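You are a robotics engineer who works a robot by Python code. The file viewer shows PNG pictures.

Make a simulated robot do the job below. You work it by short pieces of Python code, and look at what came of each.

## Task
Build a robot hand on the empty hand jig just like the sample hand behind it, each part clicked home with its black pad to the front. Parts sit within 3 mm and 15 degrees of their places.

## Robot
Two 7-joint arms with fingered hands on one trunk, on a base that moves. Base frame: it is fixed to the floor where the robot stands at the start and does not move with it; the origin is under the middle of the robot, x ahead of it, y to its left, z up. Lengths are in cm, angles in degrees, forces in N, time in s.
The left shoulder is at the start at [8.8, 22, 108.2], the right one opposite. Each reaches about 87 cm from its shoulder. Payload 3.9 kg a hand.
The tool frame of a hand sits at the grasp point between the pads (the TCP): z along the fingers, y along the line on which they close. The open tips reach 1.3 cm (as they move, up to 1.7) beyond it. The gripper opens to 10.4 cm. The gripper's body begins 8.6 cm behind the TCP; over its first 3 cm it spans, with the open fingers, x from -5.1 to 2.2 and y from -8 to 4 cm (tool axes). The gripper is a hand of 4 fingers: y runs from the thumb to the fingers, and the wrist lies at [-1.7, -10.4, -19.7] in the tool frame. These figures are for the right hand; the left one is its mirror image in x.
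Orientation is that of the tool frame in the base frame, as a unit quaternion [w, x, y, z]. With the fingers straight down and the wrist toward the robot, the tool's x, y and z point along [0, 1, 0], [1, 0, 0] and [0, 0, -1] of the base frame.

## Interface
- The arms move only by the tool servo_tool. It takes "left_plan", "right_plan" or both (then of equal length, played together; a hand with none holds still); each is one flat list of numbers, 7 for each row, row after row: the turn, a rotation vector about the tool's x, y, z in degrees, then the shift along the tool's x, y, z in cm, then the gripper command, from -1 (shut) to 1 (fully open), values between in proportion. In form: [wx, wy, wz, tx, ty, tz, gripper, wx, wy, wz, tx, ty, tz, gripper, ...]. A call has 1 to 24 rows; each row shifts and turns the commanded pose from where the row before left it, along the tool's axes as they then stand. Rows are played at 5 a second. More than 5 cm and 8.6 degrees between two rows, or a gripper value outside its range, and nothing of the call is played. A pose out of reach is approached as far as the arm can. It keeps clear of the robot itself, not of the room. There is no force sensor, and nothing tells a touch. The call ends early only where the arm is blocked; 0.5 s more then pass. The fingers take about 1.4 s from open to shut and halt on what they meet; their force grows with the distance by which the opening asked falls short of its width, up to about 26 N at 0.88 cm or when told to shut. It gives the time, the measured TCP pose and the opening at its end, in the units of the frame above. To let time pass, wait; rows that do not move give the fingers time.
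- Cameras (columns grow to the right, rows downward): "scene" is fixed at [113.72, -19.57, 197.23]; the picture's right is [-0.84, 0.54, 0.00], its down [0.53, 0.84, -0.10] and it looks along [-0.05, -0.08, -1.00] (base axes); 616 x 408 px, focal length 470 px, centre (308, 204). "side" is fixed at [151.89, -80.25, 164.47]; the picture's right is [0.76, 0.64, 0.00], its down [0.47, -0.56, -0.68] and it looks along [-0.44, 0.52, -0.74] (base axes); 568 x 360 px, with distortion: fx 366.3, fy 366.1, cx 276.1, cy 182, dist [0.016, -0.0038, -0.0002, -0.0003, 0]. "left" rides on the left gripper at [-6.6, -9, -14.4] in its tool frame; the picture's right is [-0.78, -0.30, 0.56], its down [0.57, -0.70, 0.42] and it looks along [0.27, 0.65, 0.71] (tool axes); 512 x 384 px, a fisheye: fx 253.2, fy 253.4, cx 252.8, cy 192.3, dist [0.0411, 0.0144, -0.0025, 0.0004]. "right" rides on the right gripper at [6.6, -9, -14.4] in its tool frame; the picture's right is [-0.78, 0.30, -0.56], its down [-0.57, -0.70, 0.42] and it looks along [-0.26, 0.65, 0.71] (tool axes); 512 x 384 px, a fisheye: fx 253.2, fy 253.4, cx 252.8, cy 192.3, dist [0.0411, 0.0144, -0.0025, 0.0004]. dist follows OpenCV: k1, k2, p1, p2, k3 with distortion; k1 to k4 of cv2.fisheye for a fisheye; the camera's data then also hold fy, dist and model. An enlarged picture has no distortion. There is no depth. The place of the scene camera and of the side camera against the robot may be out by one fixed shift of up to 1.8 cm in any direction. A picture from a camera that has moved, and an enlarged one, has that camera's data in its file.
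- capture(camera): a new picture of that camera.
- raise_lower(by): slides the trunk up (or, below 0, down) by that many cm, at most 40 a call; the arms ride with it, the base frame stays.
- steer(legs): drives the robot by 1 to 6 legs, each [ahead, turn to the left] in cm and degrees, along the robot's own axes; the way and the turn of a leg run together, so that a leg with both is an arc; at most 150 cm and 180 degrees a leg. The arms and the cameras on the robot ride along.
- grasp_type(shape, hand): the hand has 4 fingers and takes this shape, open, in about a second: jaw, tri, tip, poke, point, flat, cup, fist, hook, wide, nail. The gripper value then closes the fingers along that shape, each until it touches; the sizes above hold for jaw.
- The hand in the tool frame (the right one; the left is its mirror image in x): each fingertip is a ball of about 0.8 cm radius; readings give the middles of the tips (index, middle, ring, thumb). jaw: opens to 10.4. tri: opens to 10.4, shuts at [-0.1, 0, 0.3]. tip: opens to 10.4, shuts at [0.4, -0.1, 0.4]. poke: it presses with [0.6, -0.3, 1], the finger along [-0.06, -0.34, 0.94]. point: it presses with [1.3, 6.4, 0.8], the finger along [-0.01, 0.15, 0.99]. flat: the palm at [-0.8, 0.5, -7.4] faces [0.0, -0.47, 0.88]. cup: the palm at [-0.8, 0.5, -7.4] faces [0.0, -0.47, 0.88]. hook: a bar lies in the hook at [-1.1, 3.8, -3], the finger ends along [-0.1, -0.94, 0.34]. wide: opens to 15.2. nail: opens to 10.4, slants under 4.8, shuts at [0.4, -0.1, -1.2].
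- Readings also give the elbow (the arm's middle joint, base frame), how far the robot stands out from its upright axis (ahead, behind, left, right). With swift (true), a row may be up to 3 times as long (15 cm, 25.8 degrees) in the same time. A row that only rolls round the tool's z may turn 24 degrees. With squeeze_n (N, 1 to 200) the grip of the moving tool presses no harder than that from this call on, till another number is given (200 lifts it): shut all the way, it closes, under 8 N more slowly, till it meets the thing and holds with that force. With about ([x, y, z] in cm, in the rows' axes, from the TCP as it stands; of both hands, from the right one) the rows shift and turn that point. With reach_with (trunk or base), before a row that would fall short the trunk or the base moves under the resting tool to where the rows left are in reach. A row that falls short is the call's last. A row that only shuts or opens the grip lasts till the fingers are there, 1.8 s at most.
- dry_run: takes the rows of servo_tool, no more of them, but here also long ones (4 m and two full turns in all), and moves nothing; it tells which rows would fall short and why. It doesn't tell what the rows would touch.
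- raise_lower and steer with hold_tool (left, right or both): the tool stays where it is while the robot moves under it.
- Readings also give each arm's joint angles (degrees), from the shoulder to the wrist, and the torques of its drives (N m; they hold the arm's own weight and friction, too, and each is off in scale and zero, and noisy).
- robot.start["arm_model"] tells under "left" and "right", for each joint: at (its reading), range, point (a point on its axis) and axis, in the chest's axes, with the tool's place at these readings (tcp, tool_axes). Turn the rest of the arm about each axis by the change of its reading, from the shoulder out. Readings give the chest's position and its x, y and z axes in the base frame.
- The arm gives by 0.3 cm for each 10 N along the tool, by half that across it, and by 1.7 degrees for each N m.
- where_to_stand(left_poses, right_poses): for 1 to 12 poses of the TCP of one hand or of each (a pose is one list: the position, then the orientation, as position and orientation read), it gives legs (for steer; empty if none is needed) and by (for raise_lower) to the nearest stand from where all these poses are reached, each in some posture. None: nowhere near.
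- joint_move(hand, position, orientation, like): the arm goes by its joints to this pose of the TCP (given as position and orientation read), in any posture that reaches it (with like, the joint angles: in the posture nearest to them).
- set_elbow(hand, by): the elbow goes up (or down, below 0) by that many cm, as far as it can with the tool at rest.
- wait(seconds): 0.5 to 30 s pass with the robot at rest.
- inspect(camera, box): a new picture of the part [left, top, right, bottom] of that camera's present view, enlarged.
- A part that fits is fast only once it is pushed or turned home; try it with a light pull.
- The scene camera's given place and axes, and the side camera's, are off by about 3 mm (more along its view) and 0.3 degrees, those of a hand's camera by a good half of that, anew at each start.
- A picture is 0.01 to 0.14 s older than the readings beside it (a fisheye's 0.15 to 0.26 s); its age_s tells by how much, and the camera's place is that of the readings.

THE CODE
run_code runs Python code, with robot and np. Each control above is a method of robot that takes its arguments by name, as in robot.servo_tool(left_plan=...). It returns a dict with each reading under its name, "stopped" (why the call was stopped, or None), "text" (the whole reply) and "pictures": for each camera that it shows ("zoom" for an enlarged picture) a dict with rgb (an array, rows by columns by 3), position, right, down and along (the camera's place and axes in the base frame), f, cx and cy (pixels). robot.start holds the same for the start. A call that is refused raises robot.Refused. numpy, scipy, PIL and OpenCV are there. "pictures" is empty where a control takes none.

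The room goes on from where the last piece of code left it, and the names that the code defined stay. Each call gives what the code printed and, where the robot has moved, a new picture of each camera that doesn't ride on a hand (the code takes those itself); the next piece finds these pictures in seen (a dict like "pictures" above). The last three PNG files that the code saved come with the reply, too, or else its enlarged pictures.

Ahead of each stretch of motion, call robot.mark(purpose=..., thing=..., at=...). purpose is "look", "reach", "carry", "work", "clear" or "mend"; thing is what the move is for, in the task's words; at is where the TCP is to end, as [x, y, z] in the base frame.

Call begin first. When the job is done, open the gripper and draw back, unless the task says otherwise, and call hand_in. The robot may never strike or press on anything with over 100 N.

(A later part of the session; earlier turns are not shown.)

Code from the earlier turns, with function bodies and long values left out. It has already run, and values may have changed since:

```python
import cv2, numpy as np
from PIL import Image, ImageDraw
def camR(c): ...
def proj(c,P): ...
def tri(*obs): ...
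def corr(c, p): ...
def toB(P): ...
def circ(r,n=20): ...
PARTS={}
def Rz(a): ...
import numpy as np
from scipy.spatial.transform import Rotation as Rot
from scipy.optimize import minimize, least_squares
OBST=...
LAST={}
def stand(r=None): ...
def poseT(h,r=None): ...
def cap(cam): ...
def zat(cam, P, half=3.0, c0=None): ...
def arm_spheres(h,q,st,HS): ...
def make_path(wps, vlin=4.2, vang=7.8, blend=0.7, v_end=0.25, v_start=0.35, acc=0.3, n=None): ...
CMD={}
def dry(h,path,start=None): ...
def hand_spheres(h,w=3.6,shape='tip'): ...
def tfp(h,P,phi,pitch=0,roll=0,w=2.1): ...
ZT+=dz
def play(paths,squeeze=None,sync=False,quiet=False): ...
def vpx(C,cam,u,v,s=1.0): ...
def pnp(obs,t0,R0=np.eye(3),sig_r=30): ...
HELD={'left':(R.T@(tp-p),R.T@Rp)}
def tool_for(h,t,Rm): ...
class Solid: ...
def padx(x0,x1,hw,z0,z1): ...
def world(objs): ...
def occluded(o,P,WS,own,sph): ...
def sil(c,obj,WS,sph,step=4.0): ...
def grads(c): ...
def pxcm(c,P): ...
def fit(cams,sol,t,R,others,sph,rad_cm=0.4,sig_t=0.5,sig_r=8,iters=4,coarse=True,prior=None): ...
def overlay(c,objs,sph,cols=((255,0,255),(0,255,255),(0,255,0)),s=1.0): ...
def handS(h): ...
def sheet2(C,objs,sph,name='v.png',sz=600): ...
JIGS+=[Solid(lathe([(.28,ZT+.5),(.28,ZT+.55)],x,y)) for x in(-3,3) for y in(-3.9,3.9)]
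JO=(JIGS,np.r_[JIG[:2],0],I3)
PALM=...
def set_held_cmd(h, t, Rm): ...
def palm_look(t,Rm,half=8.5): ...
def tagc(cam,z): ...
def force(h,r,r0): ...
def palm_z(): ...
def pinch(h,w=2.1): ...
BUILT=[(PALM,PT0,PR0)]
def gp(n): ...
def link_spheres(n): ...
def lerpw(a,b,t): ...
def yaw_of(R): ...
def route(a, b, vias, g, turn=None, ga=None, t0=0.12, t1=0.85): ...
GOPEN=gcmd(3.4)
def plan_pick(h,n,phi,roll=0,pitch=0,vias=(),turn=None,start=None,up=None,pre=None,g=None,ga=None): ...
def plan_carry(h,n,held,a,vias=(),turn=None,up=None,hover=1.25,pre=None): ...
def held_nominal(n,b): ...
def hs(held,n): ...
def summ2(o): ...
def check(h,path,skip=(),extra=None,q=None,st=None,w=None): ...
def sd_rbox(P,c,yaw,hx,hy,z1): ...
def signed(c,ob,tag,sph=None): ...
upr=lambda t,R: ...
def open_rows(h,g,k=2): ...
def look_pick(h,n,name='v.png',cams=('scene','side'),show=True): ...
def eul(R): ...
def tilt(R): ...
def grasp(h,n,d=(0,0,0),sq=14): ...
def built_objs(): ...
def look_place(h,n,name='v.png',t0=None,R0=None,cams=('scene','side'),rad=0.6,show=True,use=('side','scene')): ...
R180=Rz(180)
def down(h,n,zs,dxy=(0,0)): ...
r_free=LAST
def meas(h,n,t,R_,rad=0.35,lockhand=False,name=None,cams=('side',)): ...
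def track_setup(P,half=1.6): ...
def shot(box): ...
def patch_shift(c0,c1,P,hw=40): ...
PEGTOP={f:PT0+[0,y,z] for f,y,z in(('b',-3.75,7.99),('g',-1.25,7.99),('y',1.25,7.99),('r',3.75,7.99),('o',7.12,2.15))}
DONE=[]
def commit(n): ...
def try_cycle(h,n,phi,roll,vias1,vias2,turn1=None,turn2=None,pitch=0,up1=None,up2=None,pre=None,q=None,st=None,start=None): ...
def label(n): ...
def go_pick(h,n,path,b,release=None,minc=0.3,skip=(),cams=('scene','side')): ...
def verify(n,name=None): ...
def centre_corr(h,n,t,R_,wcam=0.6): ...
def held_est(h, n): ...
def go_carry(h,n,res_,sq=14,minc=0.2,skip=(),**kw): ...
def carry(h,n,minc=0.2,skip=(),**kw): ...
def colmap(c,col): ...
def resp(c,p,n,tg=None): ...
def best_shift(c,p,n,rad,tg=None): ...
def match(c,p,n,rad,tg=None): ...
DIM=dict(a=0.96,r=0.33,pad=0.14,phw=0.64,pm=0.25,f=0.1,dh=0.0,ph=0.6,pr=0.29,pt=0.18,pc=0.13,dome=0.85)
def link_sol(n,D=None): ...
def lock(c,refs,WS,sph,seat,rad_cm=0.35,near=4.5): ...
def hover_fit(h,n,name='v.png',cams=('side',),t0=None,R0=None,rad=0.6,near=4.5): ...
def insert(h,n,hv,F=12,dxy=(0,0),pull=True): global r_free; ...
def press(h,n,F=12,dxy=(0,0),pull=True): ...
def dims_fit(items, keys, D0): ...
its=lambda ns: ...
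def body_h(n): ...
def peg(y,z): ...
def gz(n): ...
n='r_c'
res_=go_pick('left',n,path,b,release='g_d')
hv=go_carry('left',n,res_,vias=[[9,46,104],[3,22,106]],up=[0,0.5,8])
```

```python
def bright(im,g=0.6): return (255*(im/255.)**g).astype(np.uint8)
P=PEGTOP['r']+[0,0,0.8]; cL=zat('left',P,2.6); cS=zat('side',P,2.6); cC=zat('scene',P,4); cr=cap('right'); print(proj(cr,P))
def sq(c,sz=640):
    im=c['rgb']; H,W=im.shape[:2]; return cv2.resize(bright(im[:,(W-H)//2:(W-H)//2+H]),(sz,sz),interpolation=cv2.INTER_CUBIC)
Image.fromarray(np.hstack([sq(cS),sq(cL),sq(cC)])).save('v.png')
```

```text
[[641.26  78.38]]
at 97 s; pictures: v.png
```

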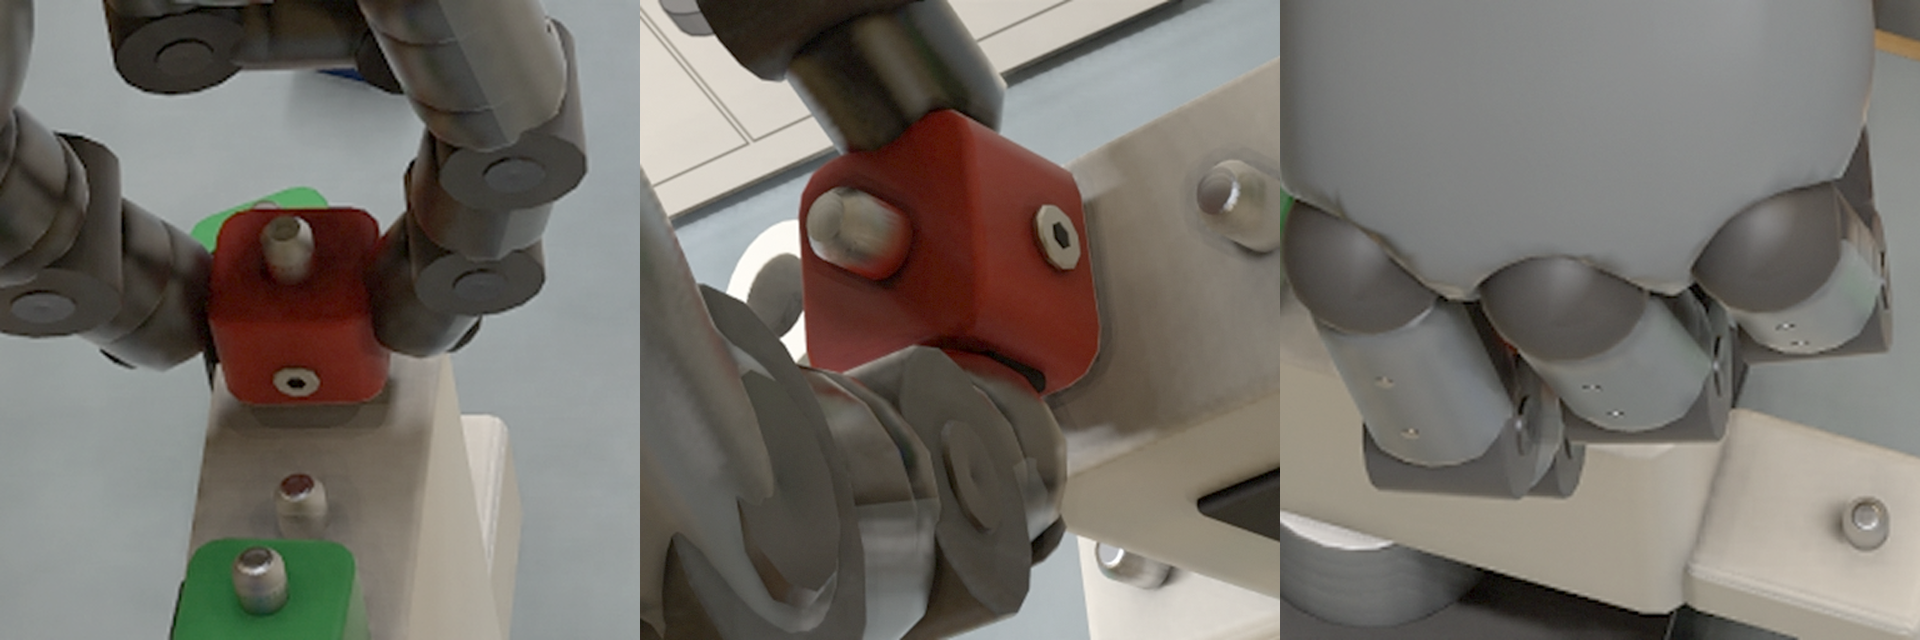

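```python
DIM.update(rz=0.45,rr=0.29,rt=0.05)
_ls=link_sol
def link_sol(n,D=None):
    D=D or DIM; S=_ls(n,D); a=D['a']
    for sy in(-1,1):
        o=circ(D['rr'],16); S.append(Solid(np.vstack([np.c_[o[:,0],np.full(16,sy*y),o[:,1]+D['rz']] for y in(a-.02,a+D['rt'])]),tag='rivet'))
    return S
cb=[zat('side',BUILT[1][1]+[0,0,.8],2.5),zat('scene',BUILT[1][1]+[0,0,.8],2.5)]
D3=dims_fit(its(['y_a','g_a','o_a','o_c','y_c','g_c','r_b']),['rz','rr'],DIM); DIM.update(rz=D3['rz'],rr=D3['rr'])
for i,n_ in enumerate(DONE): BUILT[i+1]=(link_sol(n_),)+BUILT[i+1][1:]
def plain(tg): return np.array([t.split(':')[0] for t in tg])
def joint_fit(h,n,t,R_,fixed,hand,sph,rad=0.5,sig_cam=0.15,inhand=0.12,near=7.0):
    sol=link_sol(n); t0=t.copy(); R0=R_.copy(); cen=np.array([0,0,body_h(n)/2]); x=np.zeros(9); seat=PEGTOP[n[0]]
    pt,Rt=poseT(h); tin=pt+Rt@(HELD[h][0]+HELD[h][1]@cen); o=hand[0]['position']; ray_=(tin-o)/np.linalg.norm(tin-o)
    def pose(x): Rm=Rot.from_rotvec(np.radians(x[3:6])).as_matrix()@R0; return t0+R0@cen+x[:3]-Rm@cen,Rm
    for it in range(5):
        ob=(sol,t,R_); WS=world([ob]+BUILT); data=[]
        for c in fixed+hand:
            mov=any(c is k for k in hand); cc=dict(c); grads(c); cc=dict(c,position=c['position']+(x[6:] if mov else 0)); k=pxcm(c,t)
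            groups=[('link',)+sil(cc,ob,WS,sph)]
            if mov:
                P=[];N=[];TG=[]
                for b in BUILT:
                    m,nn,tg_=sil(cc,b,WS,sph); W_=m@b[2].T+b[1]; kk=np.linalg.norm(W_-seat,axis=1)<near
                    if b[0] is PALM: kk&=(tg_!='')|(m[:,2]>7.5)
                    P.append(W_[kk]);N.append(nn[kk]);TG.append(tg_[kk])
                groups.append(('ref',np.vstack(P),np.vstack(N),np.concatenate(TG)))
            for kind,m,nn,tg_ in groups:
                if len(m)<15: continue
                p=proj(cc,m@R_.T+t if kind=='link' else m)
                if it==0: d,sc=best_shift(c,p,nn,int((rad if kind=='link' else 0.4)*k)+2,tg_); p=p+d
                q,w=match(c,p,nn,max(3,k*(0.1,0.08,0.06,0.04,0.04)[it]),tg_ if it<2 else plain(tg_))
                data.append((c,mov,kind,m,nn,q,w*np.sqrt(60/max(60,len(m))),k))
        def res(x):
            tt,Rm=pose(x); r=[w*((proj(c,(m@Rm.T+tt if kind=='link' else m)-(x[6:] if mov else 0))-q)*nn).sum(1)/(0.7+k*0.012) for c,mov,kind,m,nn,q,w,k in data]
            return np.r_[np.concatenate(r),x[:3]/0.6,x[3:6]/8,x[6:]/sig_cam,((tt+Rm@cen-x[6:]-tin)@ray_)/inhand]
        x=least_squares(res,x,loss='soft_l1',f_scale=0.6).x; t,R_=pose(x)
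    info=[]
    for c,mov,kind,m,nn,q,w,k in data:
        d=np.abs(((proj(c,(m@R_.T+t if kind=='link' else m)-(x[6:] if mov else 0))-q)*nn).sum(1))[w>0]; info.append((c['cam'][0]+kind[0],len(m),round(float((w>0).mean()),2),round(float(np.median(d)/k*10),2) if len(d) else None))
    for c in hand: c['position']=c['position']+x[6:]
    return t,R_,x[6:],info
def hover_fit(h,n,name='v.png',cams=('side',),t0=None,R0=None,rad=0.6,inhand=0.12):
    pt,Rt=poseT(h); t=pt+Rt@HELD[h][0] if t0 is None else t0; R_=Rt@HELD[h][1] if R0 is None else R0; sph=handS(h); sol=link_sol(n)
    C={cam:zat(cam,t+[0,0,body_h(n)/2-0.9],4.8 if cam==h else 3.8) for cam in cams+(h,)}
    t,R_,dc,info=joint_fit(h,n,t,R_,[C[k] for k in cams],[C[h]],sph,rad,inhand=inhand)
    T=np.array(LAST[h+'_fingertips'])[[0,3]]@Rt.T+pt+dc
    print('link - seat',(t-PEGTOP[n[0]]).round(2),'by readings',(pt+Rt@HELD[h][0]-PEGTOP[n[0]]).round(2),'cam shift',dc.round(2),'tilt x,y / yaw',tilt(R_),info,'tips in link',((T-t)@R_).round(2).tolist())
    for c in C.values(): c['rgb']=bright(c['rgb'],0.75)
    sph[:,:3]+=dc; sheet2(C,[[(sol,t,R_)],BUILT],sph,name,sz=560); return t,R_
hv2=hover_fit('left',n,t0=PEGTOP['r']+[0,0,0.4],R0=R180)
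```

```text
{'rz': np.float64(0.552), 'rr': np.float64(0.253)} bottom up by 0.017
{'rz': np.float64(0.585), 'rr': np.float64(0.237)} bottom up by 0.021
{'rz': np.float64(0.595), 'rr': np.float64(0.241)} bottom up by 0.020
link - seat [-0.06 -0.28  0.67] by readings [-0.07 -0.07  0.43] cam shift [-0.01  0.18 -0.03] tilt x,y / yaw [ -0.2  -2.5 180.6] [('sl', 101, 0.98, 0.2), ('ll', 115, 0.97, 0.25), ('lr', 335, 0.92, 0.2)] tips in link [[-1.49, -0.06, 0.78], [1.64, -0.13, 0.74]]
at 97 s; pictures: v.png
```

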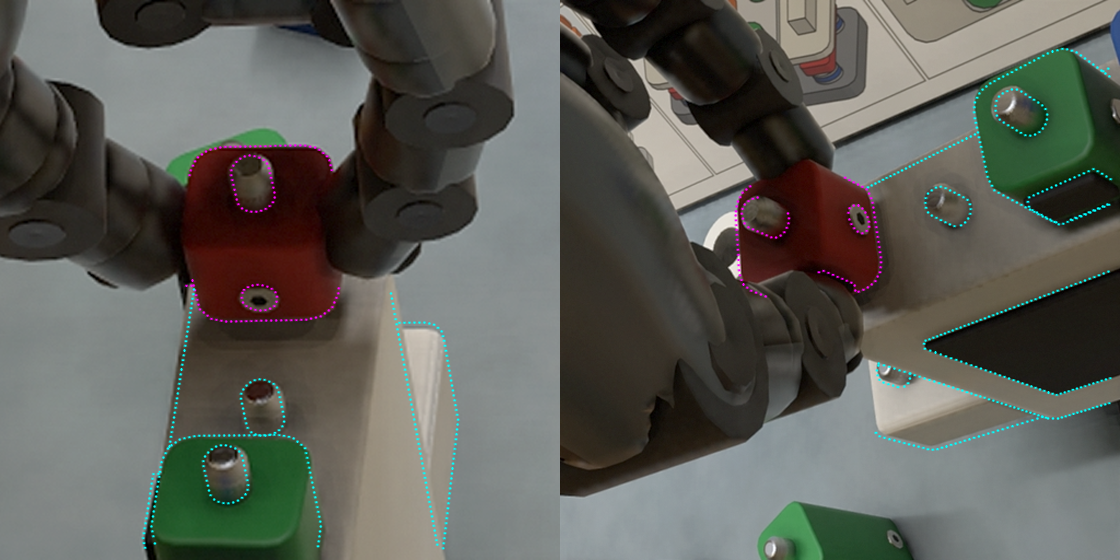

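```python
robot.mark(purpose='mend',thing=label(n),at=list(toB(CMD['left'][0]+[0,0.28,0])))
set_held_cmd('left',hv2[0]-[0,0,0.28],hv2[1])
r=play({'left':[(*tool_for('left',PEGTOP['r']+d,R180),-1) for d in ([-0.04,-0.2,0.85],[0,0,0.9],[0,0,0.7],[0,0,0.45],[0,0,0.2])]},quiet=True)
print(force('left',r,r_free),(poseT('left')[0]-CMD['left'][0]).round(2))
hv3=hover_fit('left',n,t0=PEGTOP['r']+[0,0,0.25],R0=R180)
```

```text
[-0.4 -0.2  0.1] [-0.23  0.   -0.05]
link - seat [-0.   -0.14  0.27] by readings [-0.23  0.01  0.15] cam shift [ 0.24  0.34 -0.21] tilt x,y / yaw [ -0.4   7.1 178.6] [('sl', 111, 0.95, 0.14), ('ll', 134, 0.83, 0.16), ('lr', 319, 0.93, 0.17)] tips in link [[-1.56, -0.41, 0.56], [1.7, -0.38, 0.67]]
at 98 s; pictures: scene, side, v.png
```

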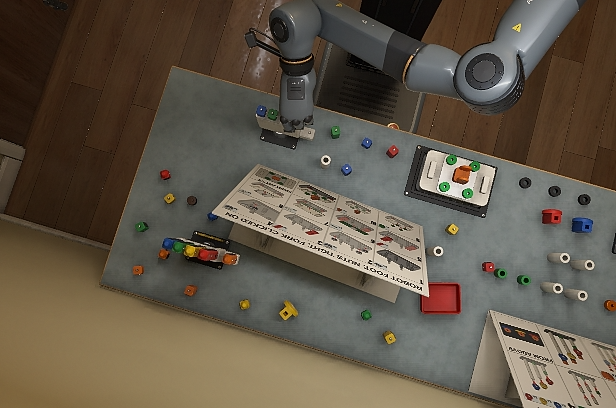

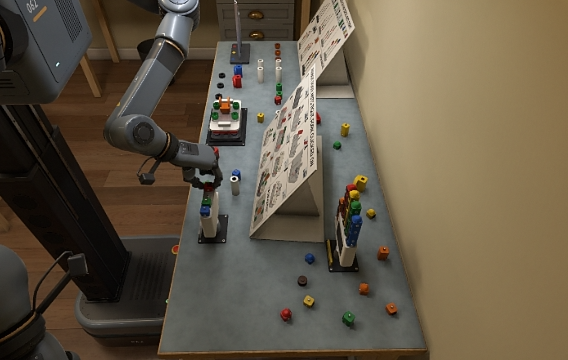

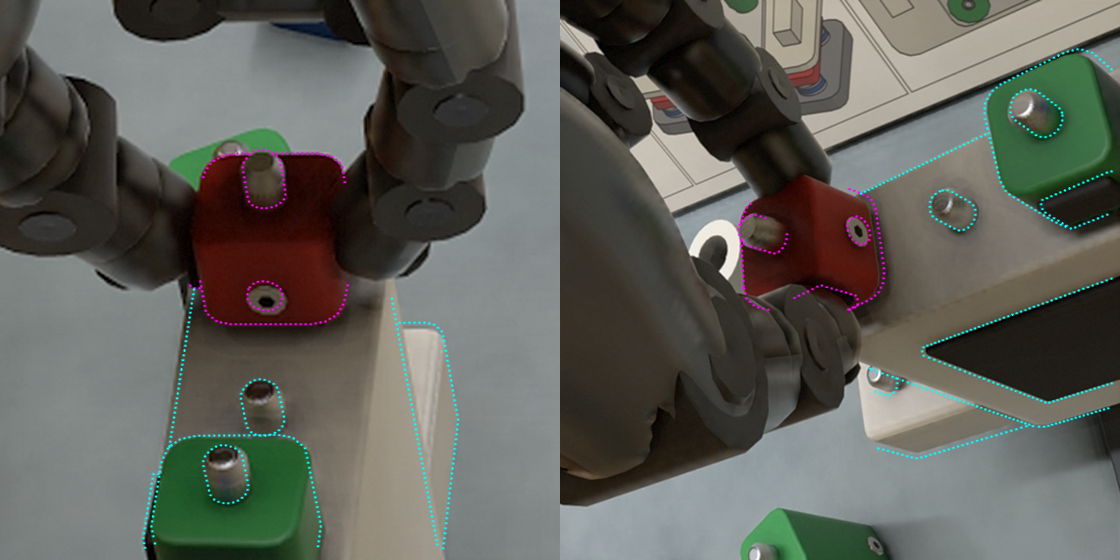

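```python
hv4=hover_fit('left',n,t0=hv3[0],R0=Rot.from_euler('x',-5,degrees=True).as_matrix()@hv3[1],rad=0.25,inhand=0.3)
```

```text
link - seat [ 0.01 -0.16  0.28] by readings [-0.23  0.01  0.15] cam shift [ 0.24  0.35 -0.21] tilt x,y / yaw [ -0.7   8.  177.2] [('sl', 107, 0.95, 0.15), ('ll', 131, 0.88, 0.19), ('lr', 324, 0.92, 0.18)] tips in link [[-1.55, -0.47, 0.55], [1.71, -0.35, 0.68]]
at 98 s; pictures: v.png
```

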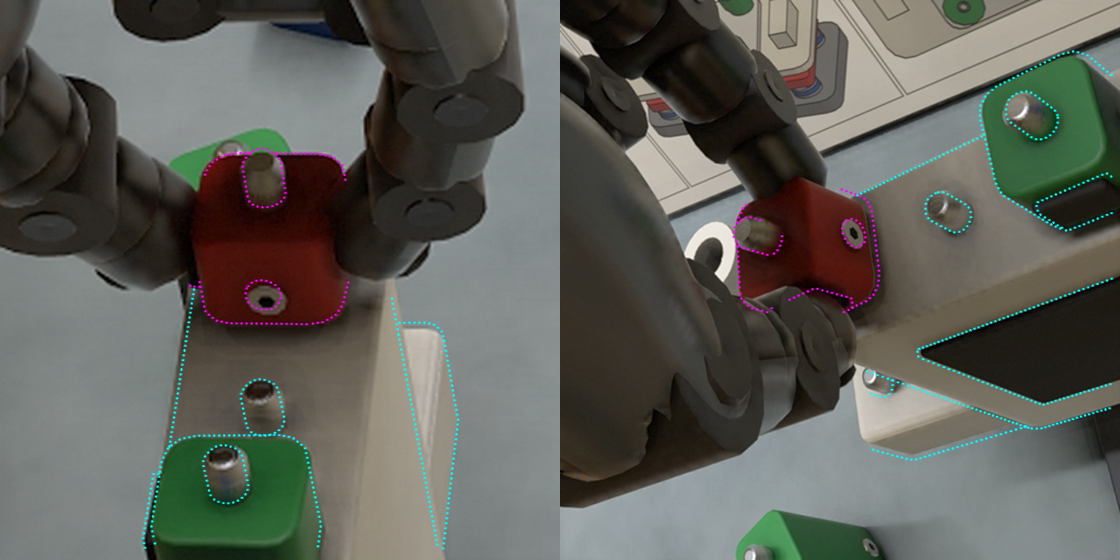

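```python
h='left'; t=hv4[0]; sph=handS(h)
pt,Rt=poseT(h)
C={cam:zat(cam,hv3[0]+[0,0,body_h(n)/2-0.9],4.8 if cam==h else 3.8) for cam in('side',h)}
C[h]['position']=C[h]['position']+[0.24,0.35,-0.21]
s=560/512
Pr,e1=tri((C['side'],*vpx(C,'side',266,302,s)),(C[h],*vpx(C,h,855,234,s))); Pp,e2=tri((C['side'],*vpx(C,'side',261,161,s)),(C[h],*vpx(C,h,744,231,s)))
print(Pr-PEGTOP['r'],e1,Pp-PEGTOP['r'],e2,np.linalg.norm(Pp-Pr),'model',np.hypot(1.03,2.26-0.59))
v=Pp-Pr; print('lean',np.degrees(np.arctan2(v[1],v[2])-np.arctan2(1.03,2.26-0.59)))
ob=[(C['side'],np.array([0,1.03,.59]),vpx(C,'side',266,302,s)),(C[h],np.array([0,1.03,.59]),vpx(C,h,855,234,s)),(C['side'],np.array([0,0,2.26]),vpx(C,'side',261,161,s)),(C[h],np.array([0,0,2.26]),vpx(C,h,744,231,s))]
t5,R5=pnp(ob,t,R180,10); print(t5-PEGTOP['r'],tilt(R5))
for c in C.values(): c['rgb']=bright(c['rgb'],0.7)
sheet2(C,[[(link_sol(n),t5,R5)],BUILT],sph,'v.png',sz=700)
```

```text
[-0.03 -1.03  0.87] [0.03522537599065792, 0.03522537599067032] [-0.02  0.14  2.43] [0.0004705703929033779, 0.00047057039288875974] 1.9562320395994384 model 1.962090721653818
lean 5.160352131579288
pnp res 1.8 0.9
[-0.02 -0.04  0.19] [  0.1   4.6 179.9]
at 98 s; pictures: v.png
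```

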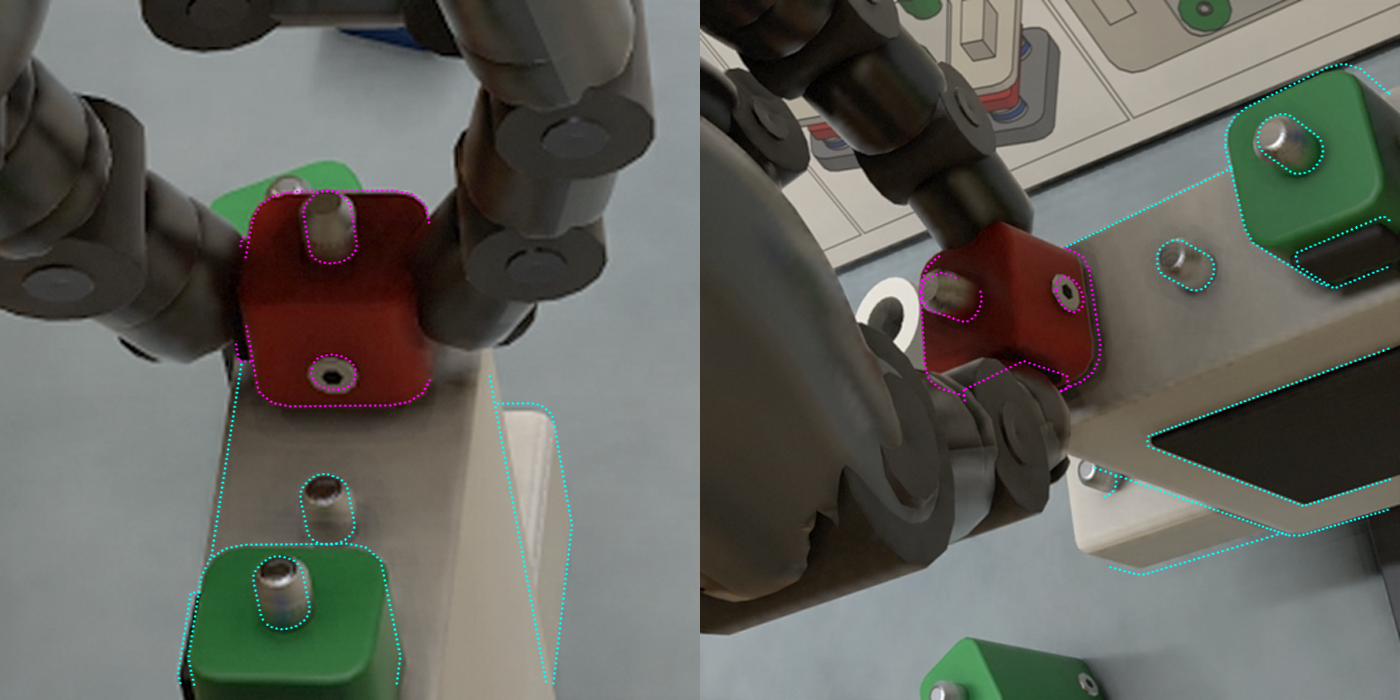

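```python
_ls2=link_sol
RZ={}
def link_sol(n,D=None):
    if D is None: D=dict(DIM,rz=min(0.6,0.3*body_h(n)),rr=0.26)
    return _ls2(n,D)
for grp in (['y_a','o_a'],['g_a','b_b'],['r_a','y_b','g_b']):
    dims_fit(its(grp),['rz','rr'],dict(DIM,rz=0.5,rr=0.26))
for i,n_ in enumerate(DONE): BUILT[i+1]=(link_sol(n_),)+BUILT[i+1][1:]
robot.mark(purpose='work',thing=label(n),at=list(toB(tool_for('left',PEGTOP['r'],R180)[0])))
ok=press('left',n,F=12,dxy=(0,-0.08))
```

```text
{'rz': np.float64(0.569), 'rr': np.float64(0.248)} bottom up by 0.002
{'rz': np.float64(0.576), 'rr': np.float64(0.245)} bottom up by 0.002
{'rz': np.float64(0.576), 'rr': np.float64(0.245)} bottom up by 0.004
{'rz': np.float64(0.598), 'rr': np.float64(0.246)} bottom up by 0.034
{'rz': np.float64(0.614), 'rr': np.float64(0.25)} bottom up by 0.036
{'rz': np.float64(0.629), 'rr': np.float64(0.244)} bottom up by 0.034
{'rz': np.float64(0.513), 'rr': np.float64(0.208)} bottom up by 0.001
{'rz': np.float64(0.508), 'rr': np.float64(0.186)} bottom up by 0.000
{'rz': np.float64(0.482), 'rr': np.float64(0.166)} bottom up by 0.000
pressed: force [  0.9  -0.8 -11. ] lag [ 0.03 -0.07  0.48] tips [-0.8, 1.44, 0.36] [-0.01, -1.68, 0.13]
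   side: link - seat [-0.02  0.   -0.07] [ -0.2   3.8 179.6] [(('side', 105, 0.94), 0.12)]
pulled at 0.15: force [-0.4  0.7  3.5] lag [ 0.02  0.1  -0.09] link moved [ 0. -0. -0.] [ -0.6   4.3 179.6]
CLICKED
at 100 s; pictures: scene, side, w.png
```

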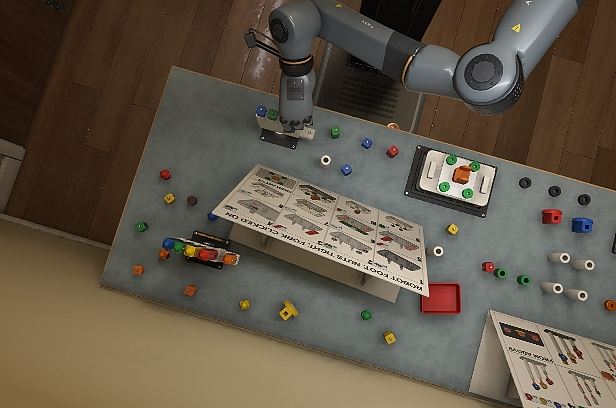

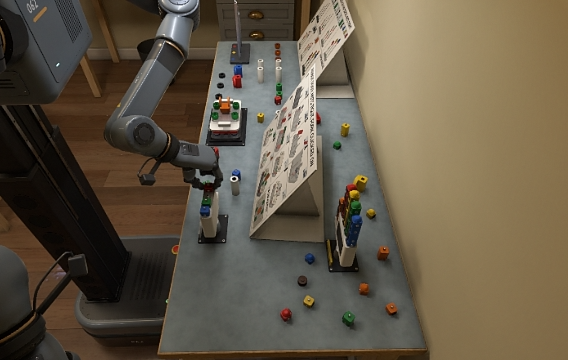

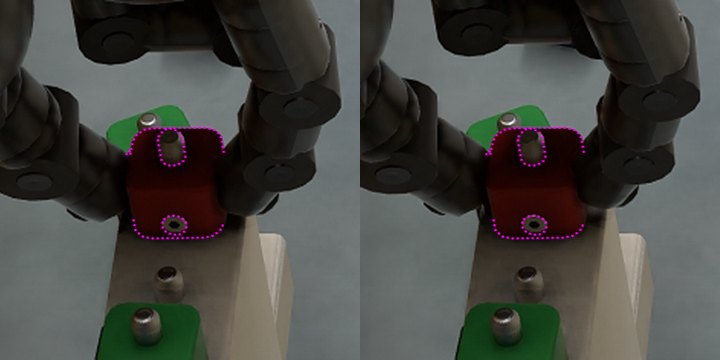

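```python
commit('r_c')
def link_sol(n,D=None):
    if D is None: D=dict(DIM,rz=0.59,rr=0.25)
    return _ls2(n,D)
for i,n_ in enumerate(DONE): BUILT[i+1]=(link_sol(n_),)+BUILT[i+1][1:]
def table_objs(): return [(link_sol(k),np.r_[p['xy'],ZT],Rz(p['yaw'])) for k,p in PARTS.items() if k in OBST]
def cam_fit(cs,objs,sph,sig_t=0.3,sig_r=0.3,rad=0.4):
    x=np.zeros(6); WS=world(objs)
    for it in range(5):
        data=[]
        for c in cs:
            grads(c); cc=corr(c,x)
            for ob in objs:
                if np.linalg.norm(proj(cc,ob[1]+[0,0,1])[0]-256)>420 and ob[0] is not PALM and ob[0] is not JIGS: continue
                m,nn,tg_=sil(cc,ob,WS,sph)
                if ob[0] is PALM: kk=(tg_!='')|(m[:,2]>7.5); m,nn,tg_=m[kk],nn[kk],tg_[kk]
                if len(m)<15: continue
                W_=m@ob[2].T+ob[1]; p=proj(cc,W_); k=pxcm(cc,W_.mean(0))
                if it==0: d,sc=best_shift(c,p,nn,int(rad*k)+2,tg_); p=p+d
                q,w=match(c,p,nn,max(2.5,k*(0.1,0.08,0.06,0.04,0.04)[it]),tg_ if it<2 else plain(tg_)); data.append((c,W_,nn,q,w*np.sqrt(60/max(60,len(m))),k))
        f=lambda x:np.r_[np.concatenate([w*((proj(corr(c,x),W_)-q)*nn).sum(1)/(0.7+k*.012) for c,W_,nn,q,w,k in data]),x[:3]/sig_t,x[3:]/sig_r]
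        x=least_squares(f,x,loss='soft_l1',f_scale=0.6).x
    return x
sph=handS('left'); objs=BUILT+[JO]+table_objs(); cl=cap('left')
cs=[zat('left',[-0.2,2,97],4.5,cl),zat('left',[0,-2,93],7,cl),zat('left',[-3,12,88],7,cl)]
x=cam_fit(cs,objs,sph); print(x,'in camera axes',camR(cs[0])@x[:3],camR(cs[0])@x[3:],'cmd - reading',CMD['left'][0]-poseT('left')[0])
ims=[]
for c in cs:
    cc=corr(c,x); cc['rgb']=bright(c['rgb'],.7); ims.append(overlay(cc,[BUILT[1:]+table_objs(),[BUILT[0],JO]],sph,s=1.28))
Image.fromarray(np.hstack(ims)).save('v.png')
```

```text
[-0.02 -0.    0.04 -0.14 -0.13  0.39] in camera axes [-0.03 -0.01 -0.04] [-0.15 -0.1  -0.39] cmd - reading [-0.02 -0.1   0.09]
at 100 s; pictures: v.png
```

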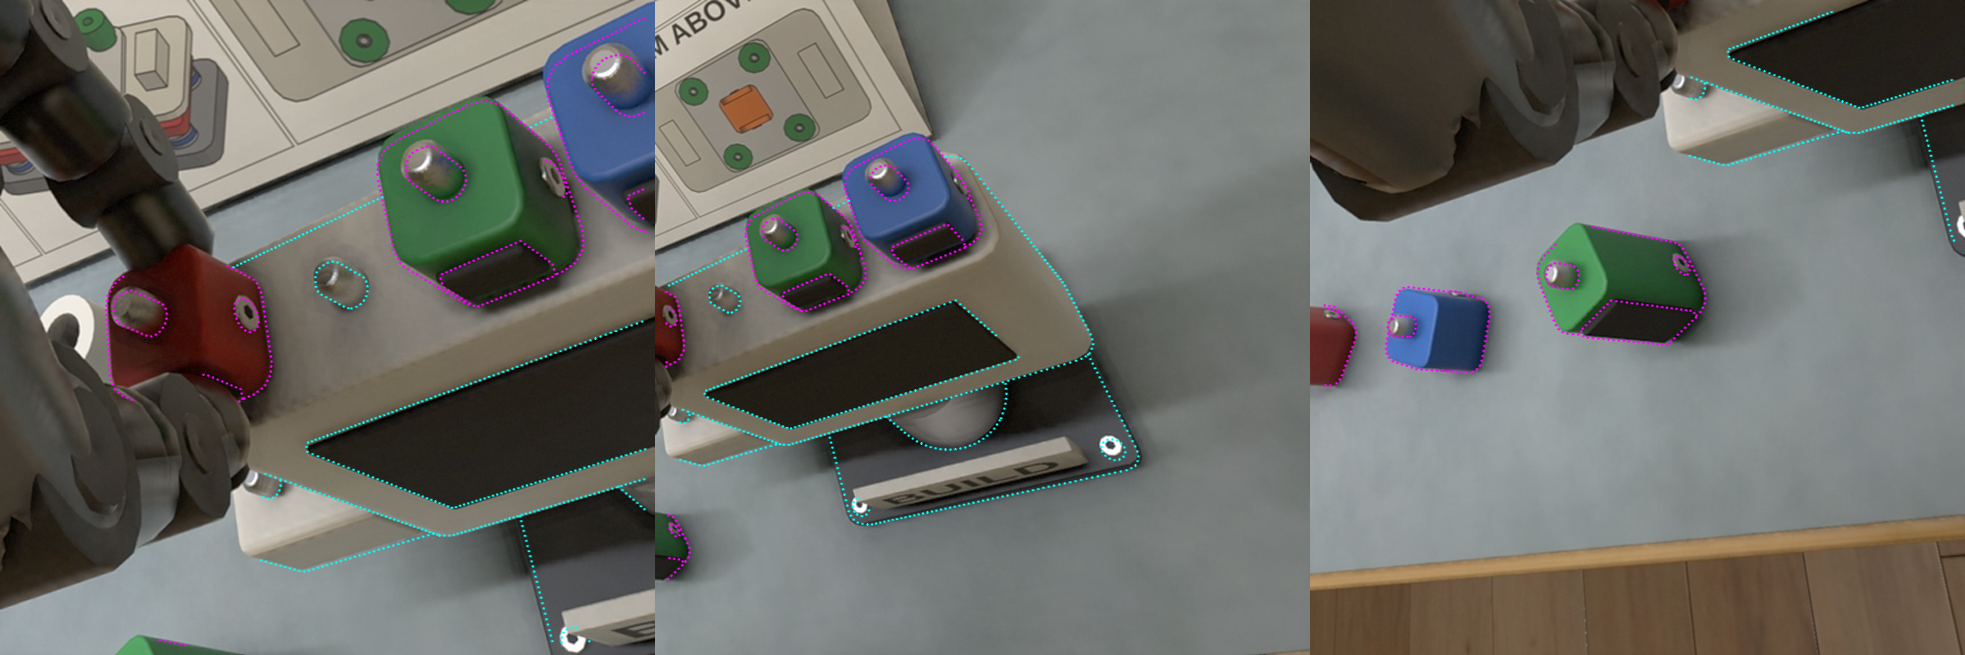

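```python
cs=[zat('side',BUILT[1][1]+[0,1,.6],3),zat('scene',BUILT[1][1]+[0,1,.6],3)]
ims=[]
for c in cs:
    cc=dict(c,rgb=bright(c['rgb'],.75)); im=overlay(cc,[BUILT[1:],[BUILT[0]]],sph,s=800/c['rgb'].shape[0]); W=im.shape[1]; ims.append(im[:800,W//2-350:W//2+350])
Image.fromarray(np.hstack(ims)).save('v.png')
q=np.array(LAST['right_joint angles']); print(q,CMD['right'][0],stand())
for phi,turn1,turn2 in ((-33,None,-147),):
    for roll in (0,-12,-25):
        try_cycle('right','y_a',phi,roll,[[15,-28,104]],[[10,-12,104]],turn2=turn2,up1=[0,0,0.5],pre=[0,0,7],up2=[0,0,7])
```

```text
[  78.9  137.8 -115.3  104.8 -109.4   33.1 -124.2] [ -9.31 -44.53 107.87] [-40.91  19.63   1.34 136.02]
y_a phi -33 roll 0
   17 rows ok [(1.15, 'brown', 47), (2.15, 'r_a', 40), (2.56, 'card', 67), (3.27, 'g_a', 20)] body 25.0 q [  67.   53. -109.   55. -122.   38.  -82.] el [ -8. -19. 131.] maxdq 7.0 margin 10
   25 rows ok [(0.31, 'card', 67), (0.58, 'Bg', 71), (0.59, 'Br', 71), (0.64, 'palm', 71)] body 25.4 q [ 68.  61. -94.  88. -61.  84.  45.] el [-10. -21. 134.] maxdq 8.0 margin 14
y_a phi -33 roll -12
   17 rows ok [(0.47, 'card', 67), (0.76, 'brown', 47), (3.04, 'r_a', 40), (3.15, 'g_a', 20)] body 24.3 q [  67.   46. -107.   49. -123.   49.  -90.] el [ -7. -16. 130.] maxdq 8.0 margin 10
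   25 rows ok [(-1.3, 'card', 67), (0.58, 'Bg', 71), (0.59, 'Br', 71), (0.64, 'palm', 71)] body 24.6 q [ 61.  66. -89.  88. -57.  83.  33.] el [-12. -23. 133.] maxdq 8.0 margin 8
y_a phi -33 roll -25
   17 rows ok [(-0.84, 'card', 16), (0.34, 'brown', 47), (2.63, 'cardrib', 67), (3.1, 'g_a', 20)] body 22.6 q [  66.   37. -105.   37. -125.   59.  -99.] el [ -6. -12. 127.] maxdq 10.0 margin 10
   25 rows ok [(-0.73, 'card', 16), (0.58, 'Bg', 71), (0.59, 'Br', 71), (0.64, 'palm', 71)] body 23.1 q [ 62.  69. -95.  87. -45.  79.  17.] el [-13. -25. 134.] maxdq 11.0 margin 4
at 100 s; pictures: v.png
```

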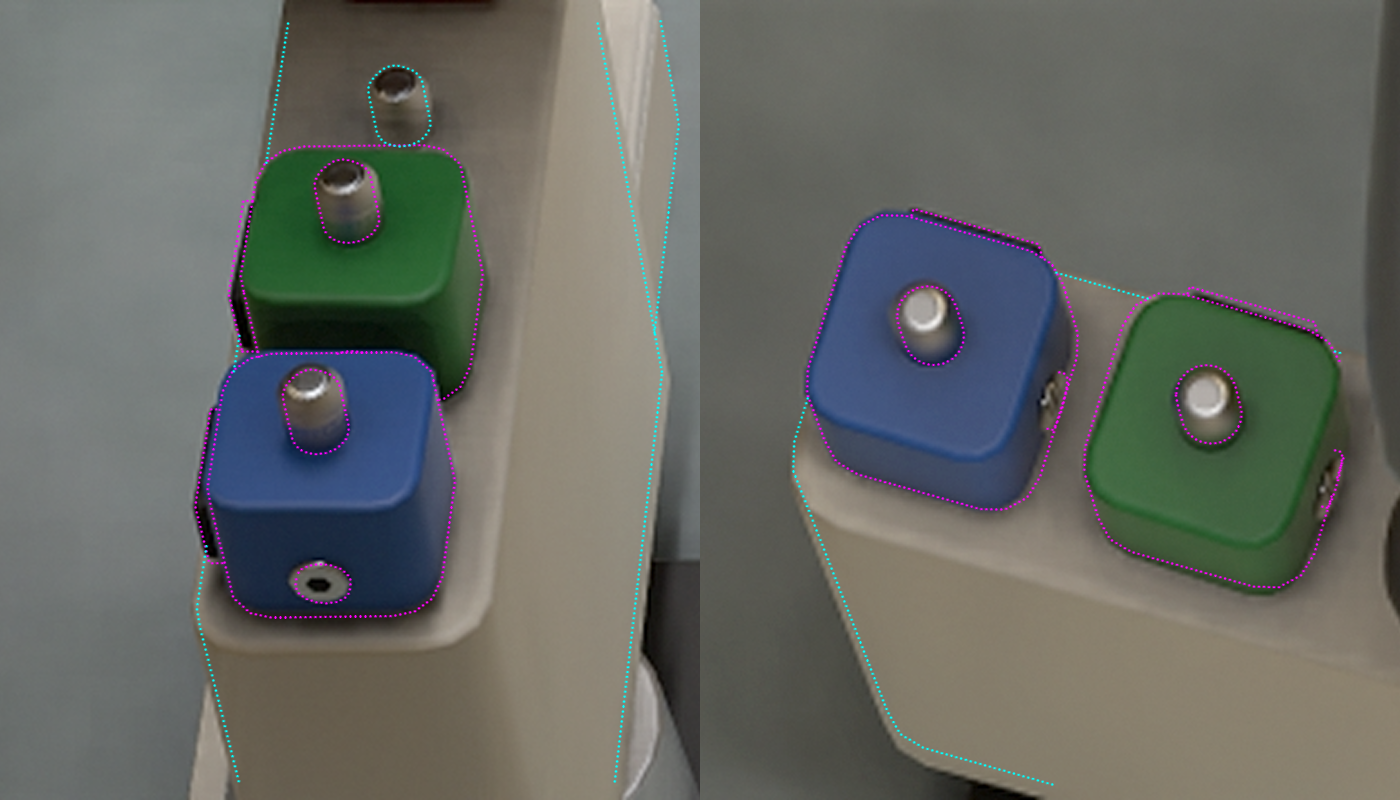

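```python
def armarm(oL,oR,wL=3.4,wR=3.4):
    st=stand(); n=max(len(oL),len(oR)); m=99
    for i in range(n):
        A=arm_spheres('left',oL[min(i,len(oL)-1)],st,hand_spheres('left',wL))[0][3:]; B=arm_spheres('right',oR[min(i,len(oR)-1)],st,hand_spheres('right',wR))[0][3:]
        m=min(m,(np.linalg.norm(A[:,None,:3]-B[None,:,:3],axis=2)-A[:,None,3]-B[None,:,3]).min())
    return round(float(m),1)
qs=lambda o:[x[1] for x in o]
for roll,phi in ((0,-126),(15,-128),(28,-130)):
    try_cycle('left','b_c',phi,roll,[[3,12,104]],[[2,8,104]],pre=[0,0,6],up2=[0,0,7])
n='y_a'; pathR,bR=plan_pick('right',n,-33,0,vias=[[12,-30,104]],up=[1,1,0],pre=[0,0,7])
oR,sR=check('right',pathR,skip=(n,'table'))
hd=held_nominal(n,bR); p2,_=plan_carry('right',n,hd,bR,vias=[[11,-21,101],[3,-9,104]],turn=-147,up=[-0.5,0,6])
o2,s2=check('right',p2,skip=(n,'table'),extra=hs(hd,n),q=oR[-1][1],w=2.1)
bL=tfp('left',gp('b_c')+[0,6,11],-120,0,15); a=CMD['left']
pathL=make_path(route(a,bL,[a[0]+[0,0,3.5],bL[0]+[-1,-3,2]],GOPEN),blend=0.9,v_start=0.3)
oL,sL=check('left',pathL,skip=('table',)); print(armarm(qs(oL),qs(oR)),armarm([oL[-1][1]],qs(o2)))
```

```text
b_c phi -126 roll 0
   23 rows ok [(-0.14, 'tube1', 30), (0.72, 'Br', 50), (1.53, 'palm', 50), (3.3, 'Bg', 49)] body 8.5 q [  85.   21. -138.   73.   17.   34.   47.] el [ -4.  44. 133.] maxdq 9.0 margin 9
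   22 rows ok [(-0.15, 'tube1', 30), (0.65, 'Bb', 71), (1.69, 'Bg', 71), (2.22, 'palm', 71)] body 9.4 q [ 84.  -6. -97.  88.  47. -93. 130.] el [ -7.  30. 131.] maxdq 10.0 margin 9
b_c phi -128 roll 15
   23 rows ok [(0.49, 'tube1', 30), (0.72, 'Br', 50), (1.54, 'palm', 50), (2.82, 'fork', 15)] body 8.5 q [  70.   35. -117.   79.   -9.   25.   44.] el [ -7.  52. 129.] maxdq 9.0 margin 14
   22 rows ok [(0.53, 'tube1', 30), (0.65, 'Bb', 71), (1.69, 'Bg', 71), (2.22, 'palm', 71)] body 9.0 q [  87.  -16.  -97.   74.   53. -100.  117.] el [-10.  25. 131.] maxdq 10.0 margin 7
b_c phi -130 roll 28
   23 rows ok [(-0.59, 'fork', 15), (0.73, 'Br', 50), (1.19, 'tube1', 37), (1.3, 'foot', 67)] body 8.5 q [ 50.  41. -93.  79. -35.  26.  42.] el [-12.  56. 122.] maxdq 10.0 margin 14
   22 rows FAIL [(-0.11, 'fork', 15), (0.99, 'Bg', 71), (1.37, 'tube1', 30), (2.33, 'foot', 67)] body 7.8 q [  82.  -20.  -97.   66.   51. -110.  107.] el [-11.  24. 129.] maxdq 13.0 margin 2
   16 rows ok [(1.15, 'brown', 47), (2.15, 'r_a', 40), (2.58, 'card', 67), (3.27, 'g_a', 20)] body 25.1 q [  67.   53. -110.   55. -122.   38.  -82.] el [ -8. -19. 131.] maxdq 8.0 margin 10
   25 rows ok [(0.58, 'Bg', 71), (0.59, 'Br', 71), (0.64, 'palm', 71), (1.81, 'brown', 49)] body 25.5 q [ 70.  61. -97.  88. -60.  82.  44.] el [-10. -21. 135.] maxdq 8.0 margin 16
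   20 rows ok [(0.73, 'Br', 50), (1.56, 'palm', 50), (3.31, 'Bg', 49), (5.51, 'Bb', 47)] body 8.5 q [  82.   56. -119.  102.  -14.   21.   55.] el [ -9.  59. 138.] maxdq 9.0 margin 14
21.0 13.9
at 100 s; pictures: none, as the robot has not moved
```

```python
def same_len(wL,wR,**kw):
    nL=len(make_path(wL,**kw)); nR=len(make_path(wR,**kw)); m=max(nL,nR); return make_path(wL,n=m,**kw),make_path(wR,n=m,**kw)
CMD['right']=poseT('right')
pathR,bR=plan_pick('right',n,-33,0,vias=[[12,-30,104]],up=[1,1,0],pre=[0,0,7])
if dry('left',pathL,CMD['left']) and dry('right',pathR,CMD['right']):
    robot.mark(purpose='clear',thing=label('r_c'),at=list(toB(CMD['left'][0]+[0,0,3.5])))
    play({'left':open_rows('left',GOPEN)},quiet=True)
    robot.mark(purpose='reach',thing=label(n),at=list(toB(bR[0])))
    play({'left':pathL,'right':pathR}); res_=look_pick('right',n); verify('r_c'); verify('b_d'); print(LAST['right_fingertips'])
```

```text
t=106.4 left p [ 5.23 23.83 98.52] err (array([-0.06,  0.16,  0.08]), array([-0.1 ,  0.09,  0.  ])) w 3.55 q [  82.   57. -118.  101.  -15.   22.   56.] el [ -9.  59. 138.] st [-40.92  19.7    1.35 135.72] [(8.37, 'foot', 47), (8.57, 'b_c', 26), (9.58, 'tube1', 26)]
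t=106.4 right p [ 23.25 -21.04  86.49] err (array([ 0.15, -0.06,  0.08]), array([-0.04,  0.06, -0.11])) w 3.45 q [  67.   54. -109.   55. -122.   38.  -83.] el [ -8. -19. 131.] st [-40.92  19.7    1.35 135.72] [(0.16, 'table', 50), (0.23, 'y_a', 50), (1.29, 'brown', 47)]
hand cam: link off map [0.08 0.14] yaw -33.5/-32.8 [(('right', 184, 0.91), 0.15)] tips in link frame [[2.8, -0.12, 0.97], [-2.32, 0.05, 0.94]]
verify r_c [-0.35 -0.08 -1.09] [  1.8  -1.6 179.2] [(('scene', 148, 0.63), 0.16), (('side', 136, 0.0), None)]
verify b_d [-0.04 -0.07 -0.19] [ -2.4   0.4 179.1] [(('scene', 130, 0.85), 0.18), (('side', 117, 0.05), 0.1)]
[[0.92, 2.38, 0.38], [-1.11, -0.43, -4.62], [-2.99, -0.73, -5.43], [0.0, -2.66, 0.25]]
at 106 s; pictures: scene, side, v.png
```

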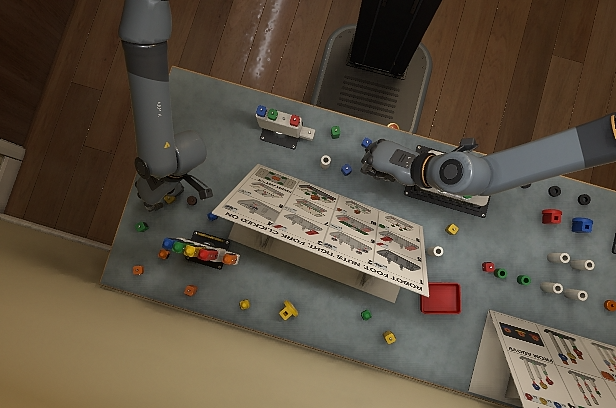

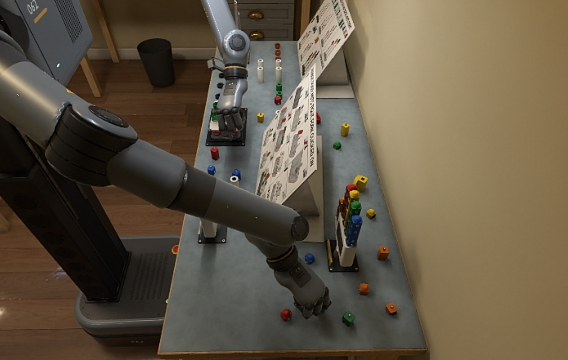

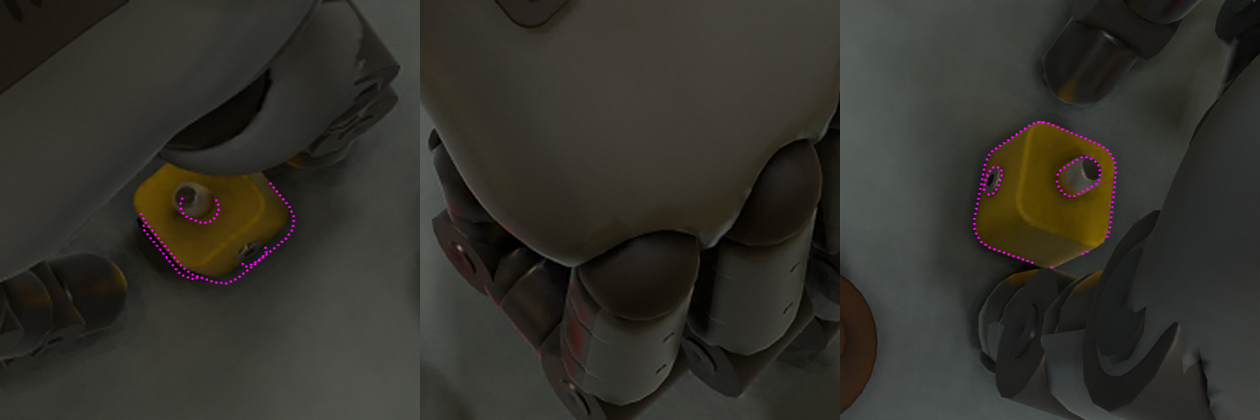

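```python
def joint_fit(h,n,t,R_,C,sph,rad=0.5,sig_cam=0.18,inhand=0.12,near=7.0):
    sol=link_sol(n); t0=t.copy(); R0=R_.copy(); cen=np.array([0,0,body_h(n)/2]); seat=PEGTOP[n[0]]
    mv=[k for k in C if k in('left','right')]; x=np.zeros(6+3*len(mv)); sh=lambda x,k:x[6+3*mv.index(k):9+3*mv.index(k)] if k in mv else np.zeros(3)
    pt,Rt=poseT(h); tin=pt+Rt@(HELD[h][0]+HELD[h][1]@cen); o=C[h]['position']; ray_=(tin-o)/np.linalg.norm(tin-o)
    def pose(x): Rm=Rot.from_rotvec(np.radians(x[3:6])).as_matrix()@R0; return t0+R0@cen+x[:3]-Rm@cen,Rm
    for it in range(6):
        ob=(sol,t,R_); WS=world([ob]+BUILT); data=[]
        for key,c in C.items():
            grads(c); cc=dict(c,position=c['position']+sh(x,key)); k=pxcm(c,t)
            groups=[('link',)+sil(cc,ob,WS,sph)]
            if key in mv:
                P=[];N=[];TG=[]
                for b in BUILT:
                    m,nn,tg_=sil(cc,b,WS,sph); W_=m@b[2].T+b[1]; kk=np.linalg.norm(W_-seat,axis=1)<near
                    if b[0] is PALM: kk&=(tg_!='')|(m[:,2]>7.5)
                    P.append(W_[kk]);N.append(nn[kk]);TG.append(tg_[kk])
                groups.append(('ref',np.vstack(P),np.vstack(N),np.concatenate(TG)))
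            for kind,m,nn,tg_ in groups:
                if len(m)<15: continue
                p=proj(cc,m@R_.T+t if kind=='link' else m)
                if it<2: d,sc=best_shift(c,p,nn,int((rad if kind=='link' else 0.45)*k/(1+it))+2,tg_); p=p+d
                q,w=match(c,p,nn,max(3,k*(0.12,0.12,0.09,0.06,0.04,0.04)[it]),tg_ if it<4 else plain(tg_))
                w=w*np.where([g.startswith(('rivet','peg')) for g in tg_],1.4,1.0)
                if (w>0).mean()<0.3: w=w*0
                data.append((c,key,kind,m,nn,q,w*np.sqrt(60/max(60,len(m))),k))
        def res(x):
            tt,Rm=pose(x); r=[w*((proj(c,(m@Rm.T+tt if kind=='link' else m)-sh(x,key))-q)*nn).sum(1)/(0.7+k*0.012) for c,key,kind,m,nn,q,w,k in data]
            return np.r_[np.concatenate(r),x[:3]/0.6,x[3:6]/8,x[6:]/sig_cam,((tt+Rm@cen-sh(x,h)-tin)@ray_)/inhand]
        s=least_squares(res,x,loss='soft_l1',f_scale=0.6); x=s.x; t,R_=pose(x)
    info=[]
    for c,key,kind,m,nn,q,w,k in data:
        d=np.abs(((proj(c,(m@R_.T+t if kind=='link' else m)-sh(x,key))-q)*nn).sum(1))[w>0]; info.append((key[:2]+'-'+kind[0],len(m),round(float((w>0).mean()),2),round(float(np.median(d)/k*10),2) if len(d) else None))
    for k in mv: C[k]['position']=C[k]['position']+sh(x,k)
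    return t,R_,{k:sh(x,k).round(2) for k in mv},info
def bodyS():
    st=stand(); out=[]
    for h in('left','right'):
        out+=[handS(h),arm_spheres(h,np.array(LAST[h+'_joint angles']),st,hand_spheres(h))[0][:15]]
    return np.vstack(out)
def hover_fit(h,n,name='v.png',cams=None,t0=None,R0=None,rad=0.6,inhand=0.12):
    pt,Rt=poseT(h); t=pt+Rt@HELD[h][0] if t0 is None else t0; R_=Rt@HELD[h][1] if R0 is None else R0; sph=bodyS(); sol=link_sol(n); C={}
    for cam in cams or ('side','scene','left','right'):
        c0=cap(cam); P=t+[0,0,body_h(n)/2]; u,v=proj(c0,P)[0]; H,W=c0['rgb'].shape[:2]
        if cam!=h:
            if not(15<u<W-15 and 15<v<H-15 and (P-c0['position'])@c0['along']>0): continue
            c1=dict(c0,f=c0['f']*6,fy=c0.get('fy',c0['f'])*6,cx=c0['cx']*6-u*6+200,cy=c0['cy']*6-v*6+200,rgb=np.zeros((400,400,3)))
            ob=(sol,t,R_); a=len(sil(c1,ob,world([ob]+BUILT),sph)[0]); b=len(sil(c1,ob,world([ob]),None)[0])
            if a<0.25*b: continue
        C[cam]=zat(cam,t+[0,0,body_h(n)/2-0.9],(4.6 if cam in('left','right') else 3.6)+0.25*body_h(n),c0)
    t,R_,dc,info=joint_fit(h,n,t,R_,C,sph,rad,inhand=inhand)
    T=np.array(LAST[h+'_fingertips'])[[0,3]]@Rt.T+pt+dc[h]
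    print('link - seat',(t-PEGTOP[n[0]]).round(2),'by cmd',(CMD[h][0]+CMD[h][1]@HELD[h][0]-PEGTOP[n[0]]).round(2),'cam shift',dc,'tilt x,y / yaw',tilt(R_),'\n  ',info,'tips in link',((T-t)@R_).round(2).tolist())
    for c in C.values(): c['rgb']=bright(c['rgb'],0.72)
    sheet2(C,[[(sol,t,R_)],BUILT],sph,name,sz=min(560,1900//len(C))); return t,R_
hv=go_carry('right',n,res_,vias=[[11,-21,101],[3,-9,104]],turn=-147,up=[-0.5,0,6])
```

```text
closed w 1.92 tips [[0.79, 1.35, 0.43], [-0.18, -1.54, 0.23]] link [ 23.35 -20.38  85.31] [ -0.2   0.3 330.2] [(('right', 139, 0.87), 0.12)] tips in link frame [[1.7, -0.19, 0.64], [-1.34, -0.32, 0.77]]
   25 rows ok [(0.58, 'Bg', 71), (0.59, 'Br', 71), (0.64, 'palm', 71), (1.71, 'brown', 49)] body 25.6 q [ 70.  62. -96.  89. -60.  82.  45.] el [-10. -21. 134.] maxdq 8.0 margin 16
t=113.8 right p [-0.27  2.   99.23] err (array([0.1 , 0.07, 0.  ]), array([-0.16,  0.07,  0.07])) w 1.75 q [ 69.  61. -96.  88. -60.  83.  45.] el [-10. -21. 134.] st [-40.95  19.83   1.35 135.76] [(0.76, 'Br', 50), (1.21, 'Bg', 50), (1.29, 'palm', 50)]
tips [0.79, 1.35, 0.43] [0.01, -1.73, 0.17]
link - seat [-0.13  0.14  1.23] by cmd [ 0.  -0.   1.4] cam shift {'left': array([-0.06, -1.09, -0.23]), 'right': array([-0.07,  0.29, -0.09])} tilt x,y / yaw [ -1.6  -1.6 181.3] 
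   [('si-l', 102, 0.98, 0.19), ('le-l', 82, 0.94, 0.15), ('le-r', 330, 0.92, 0.15), ('ri-l', 92, 0.95, 0.19), ('ri-r', 284, 0.94, 0.29)] tips in link [[1.52, -0.39, 0.77], [-1.67, -0.37, 0.84]]
at 114 s; pictures: scene, side, v.png
```

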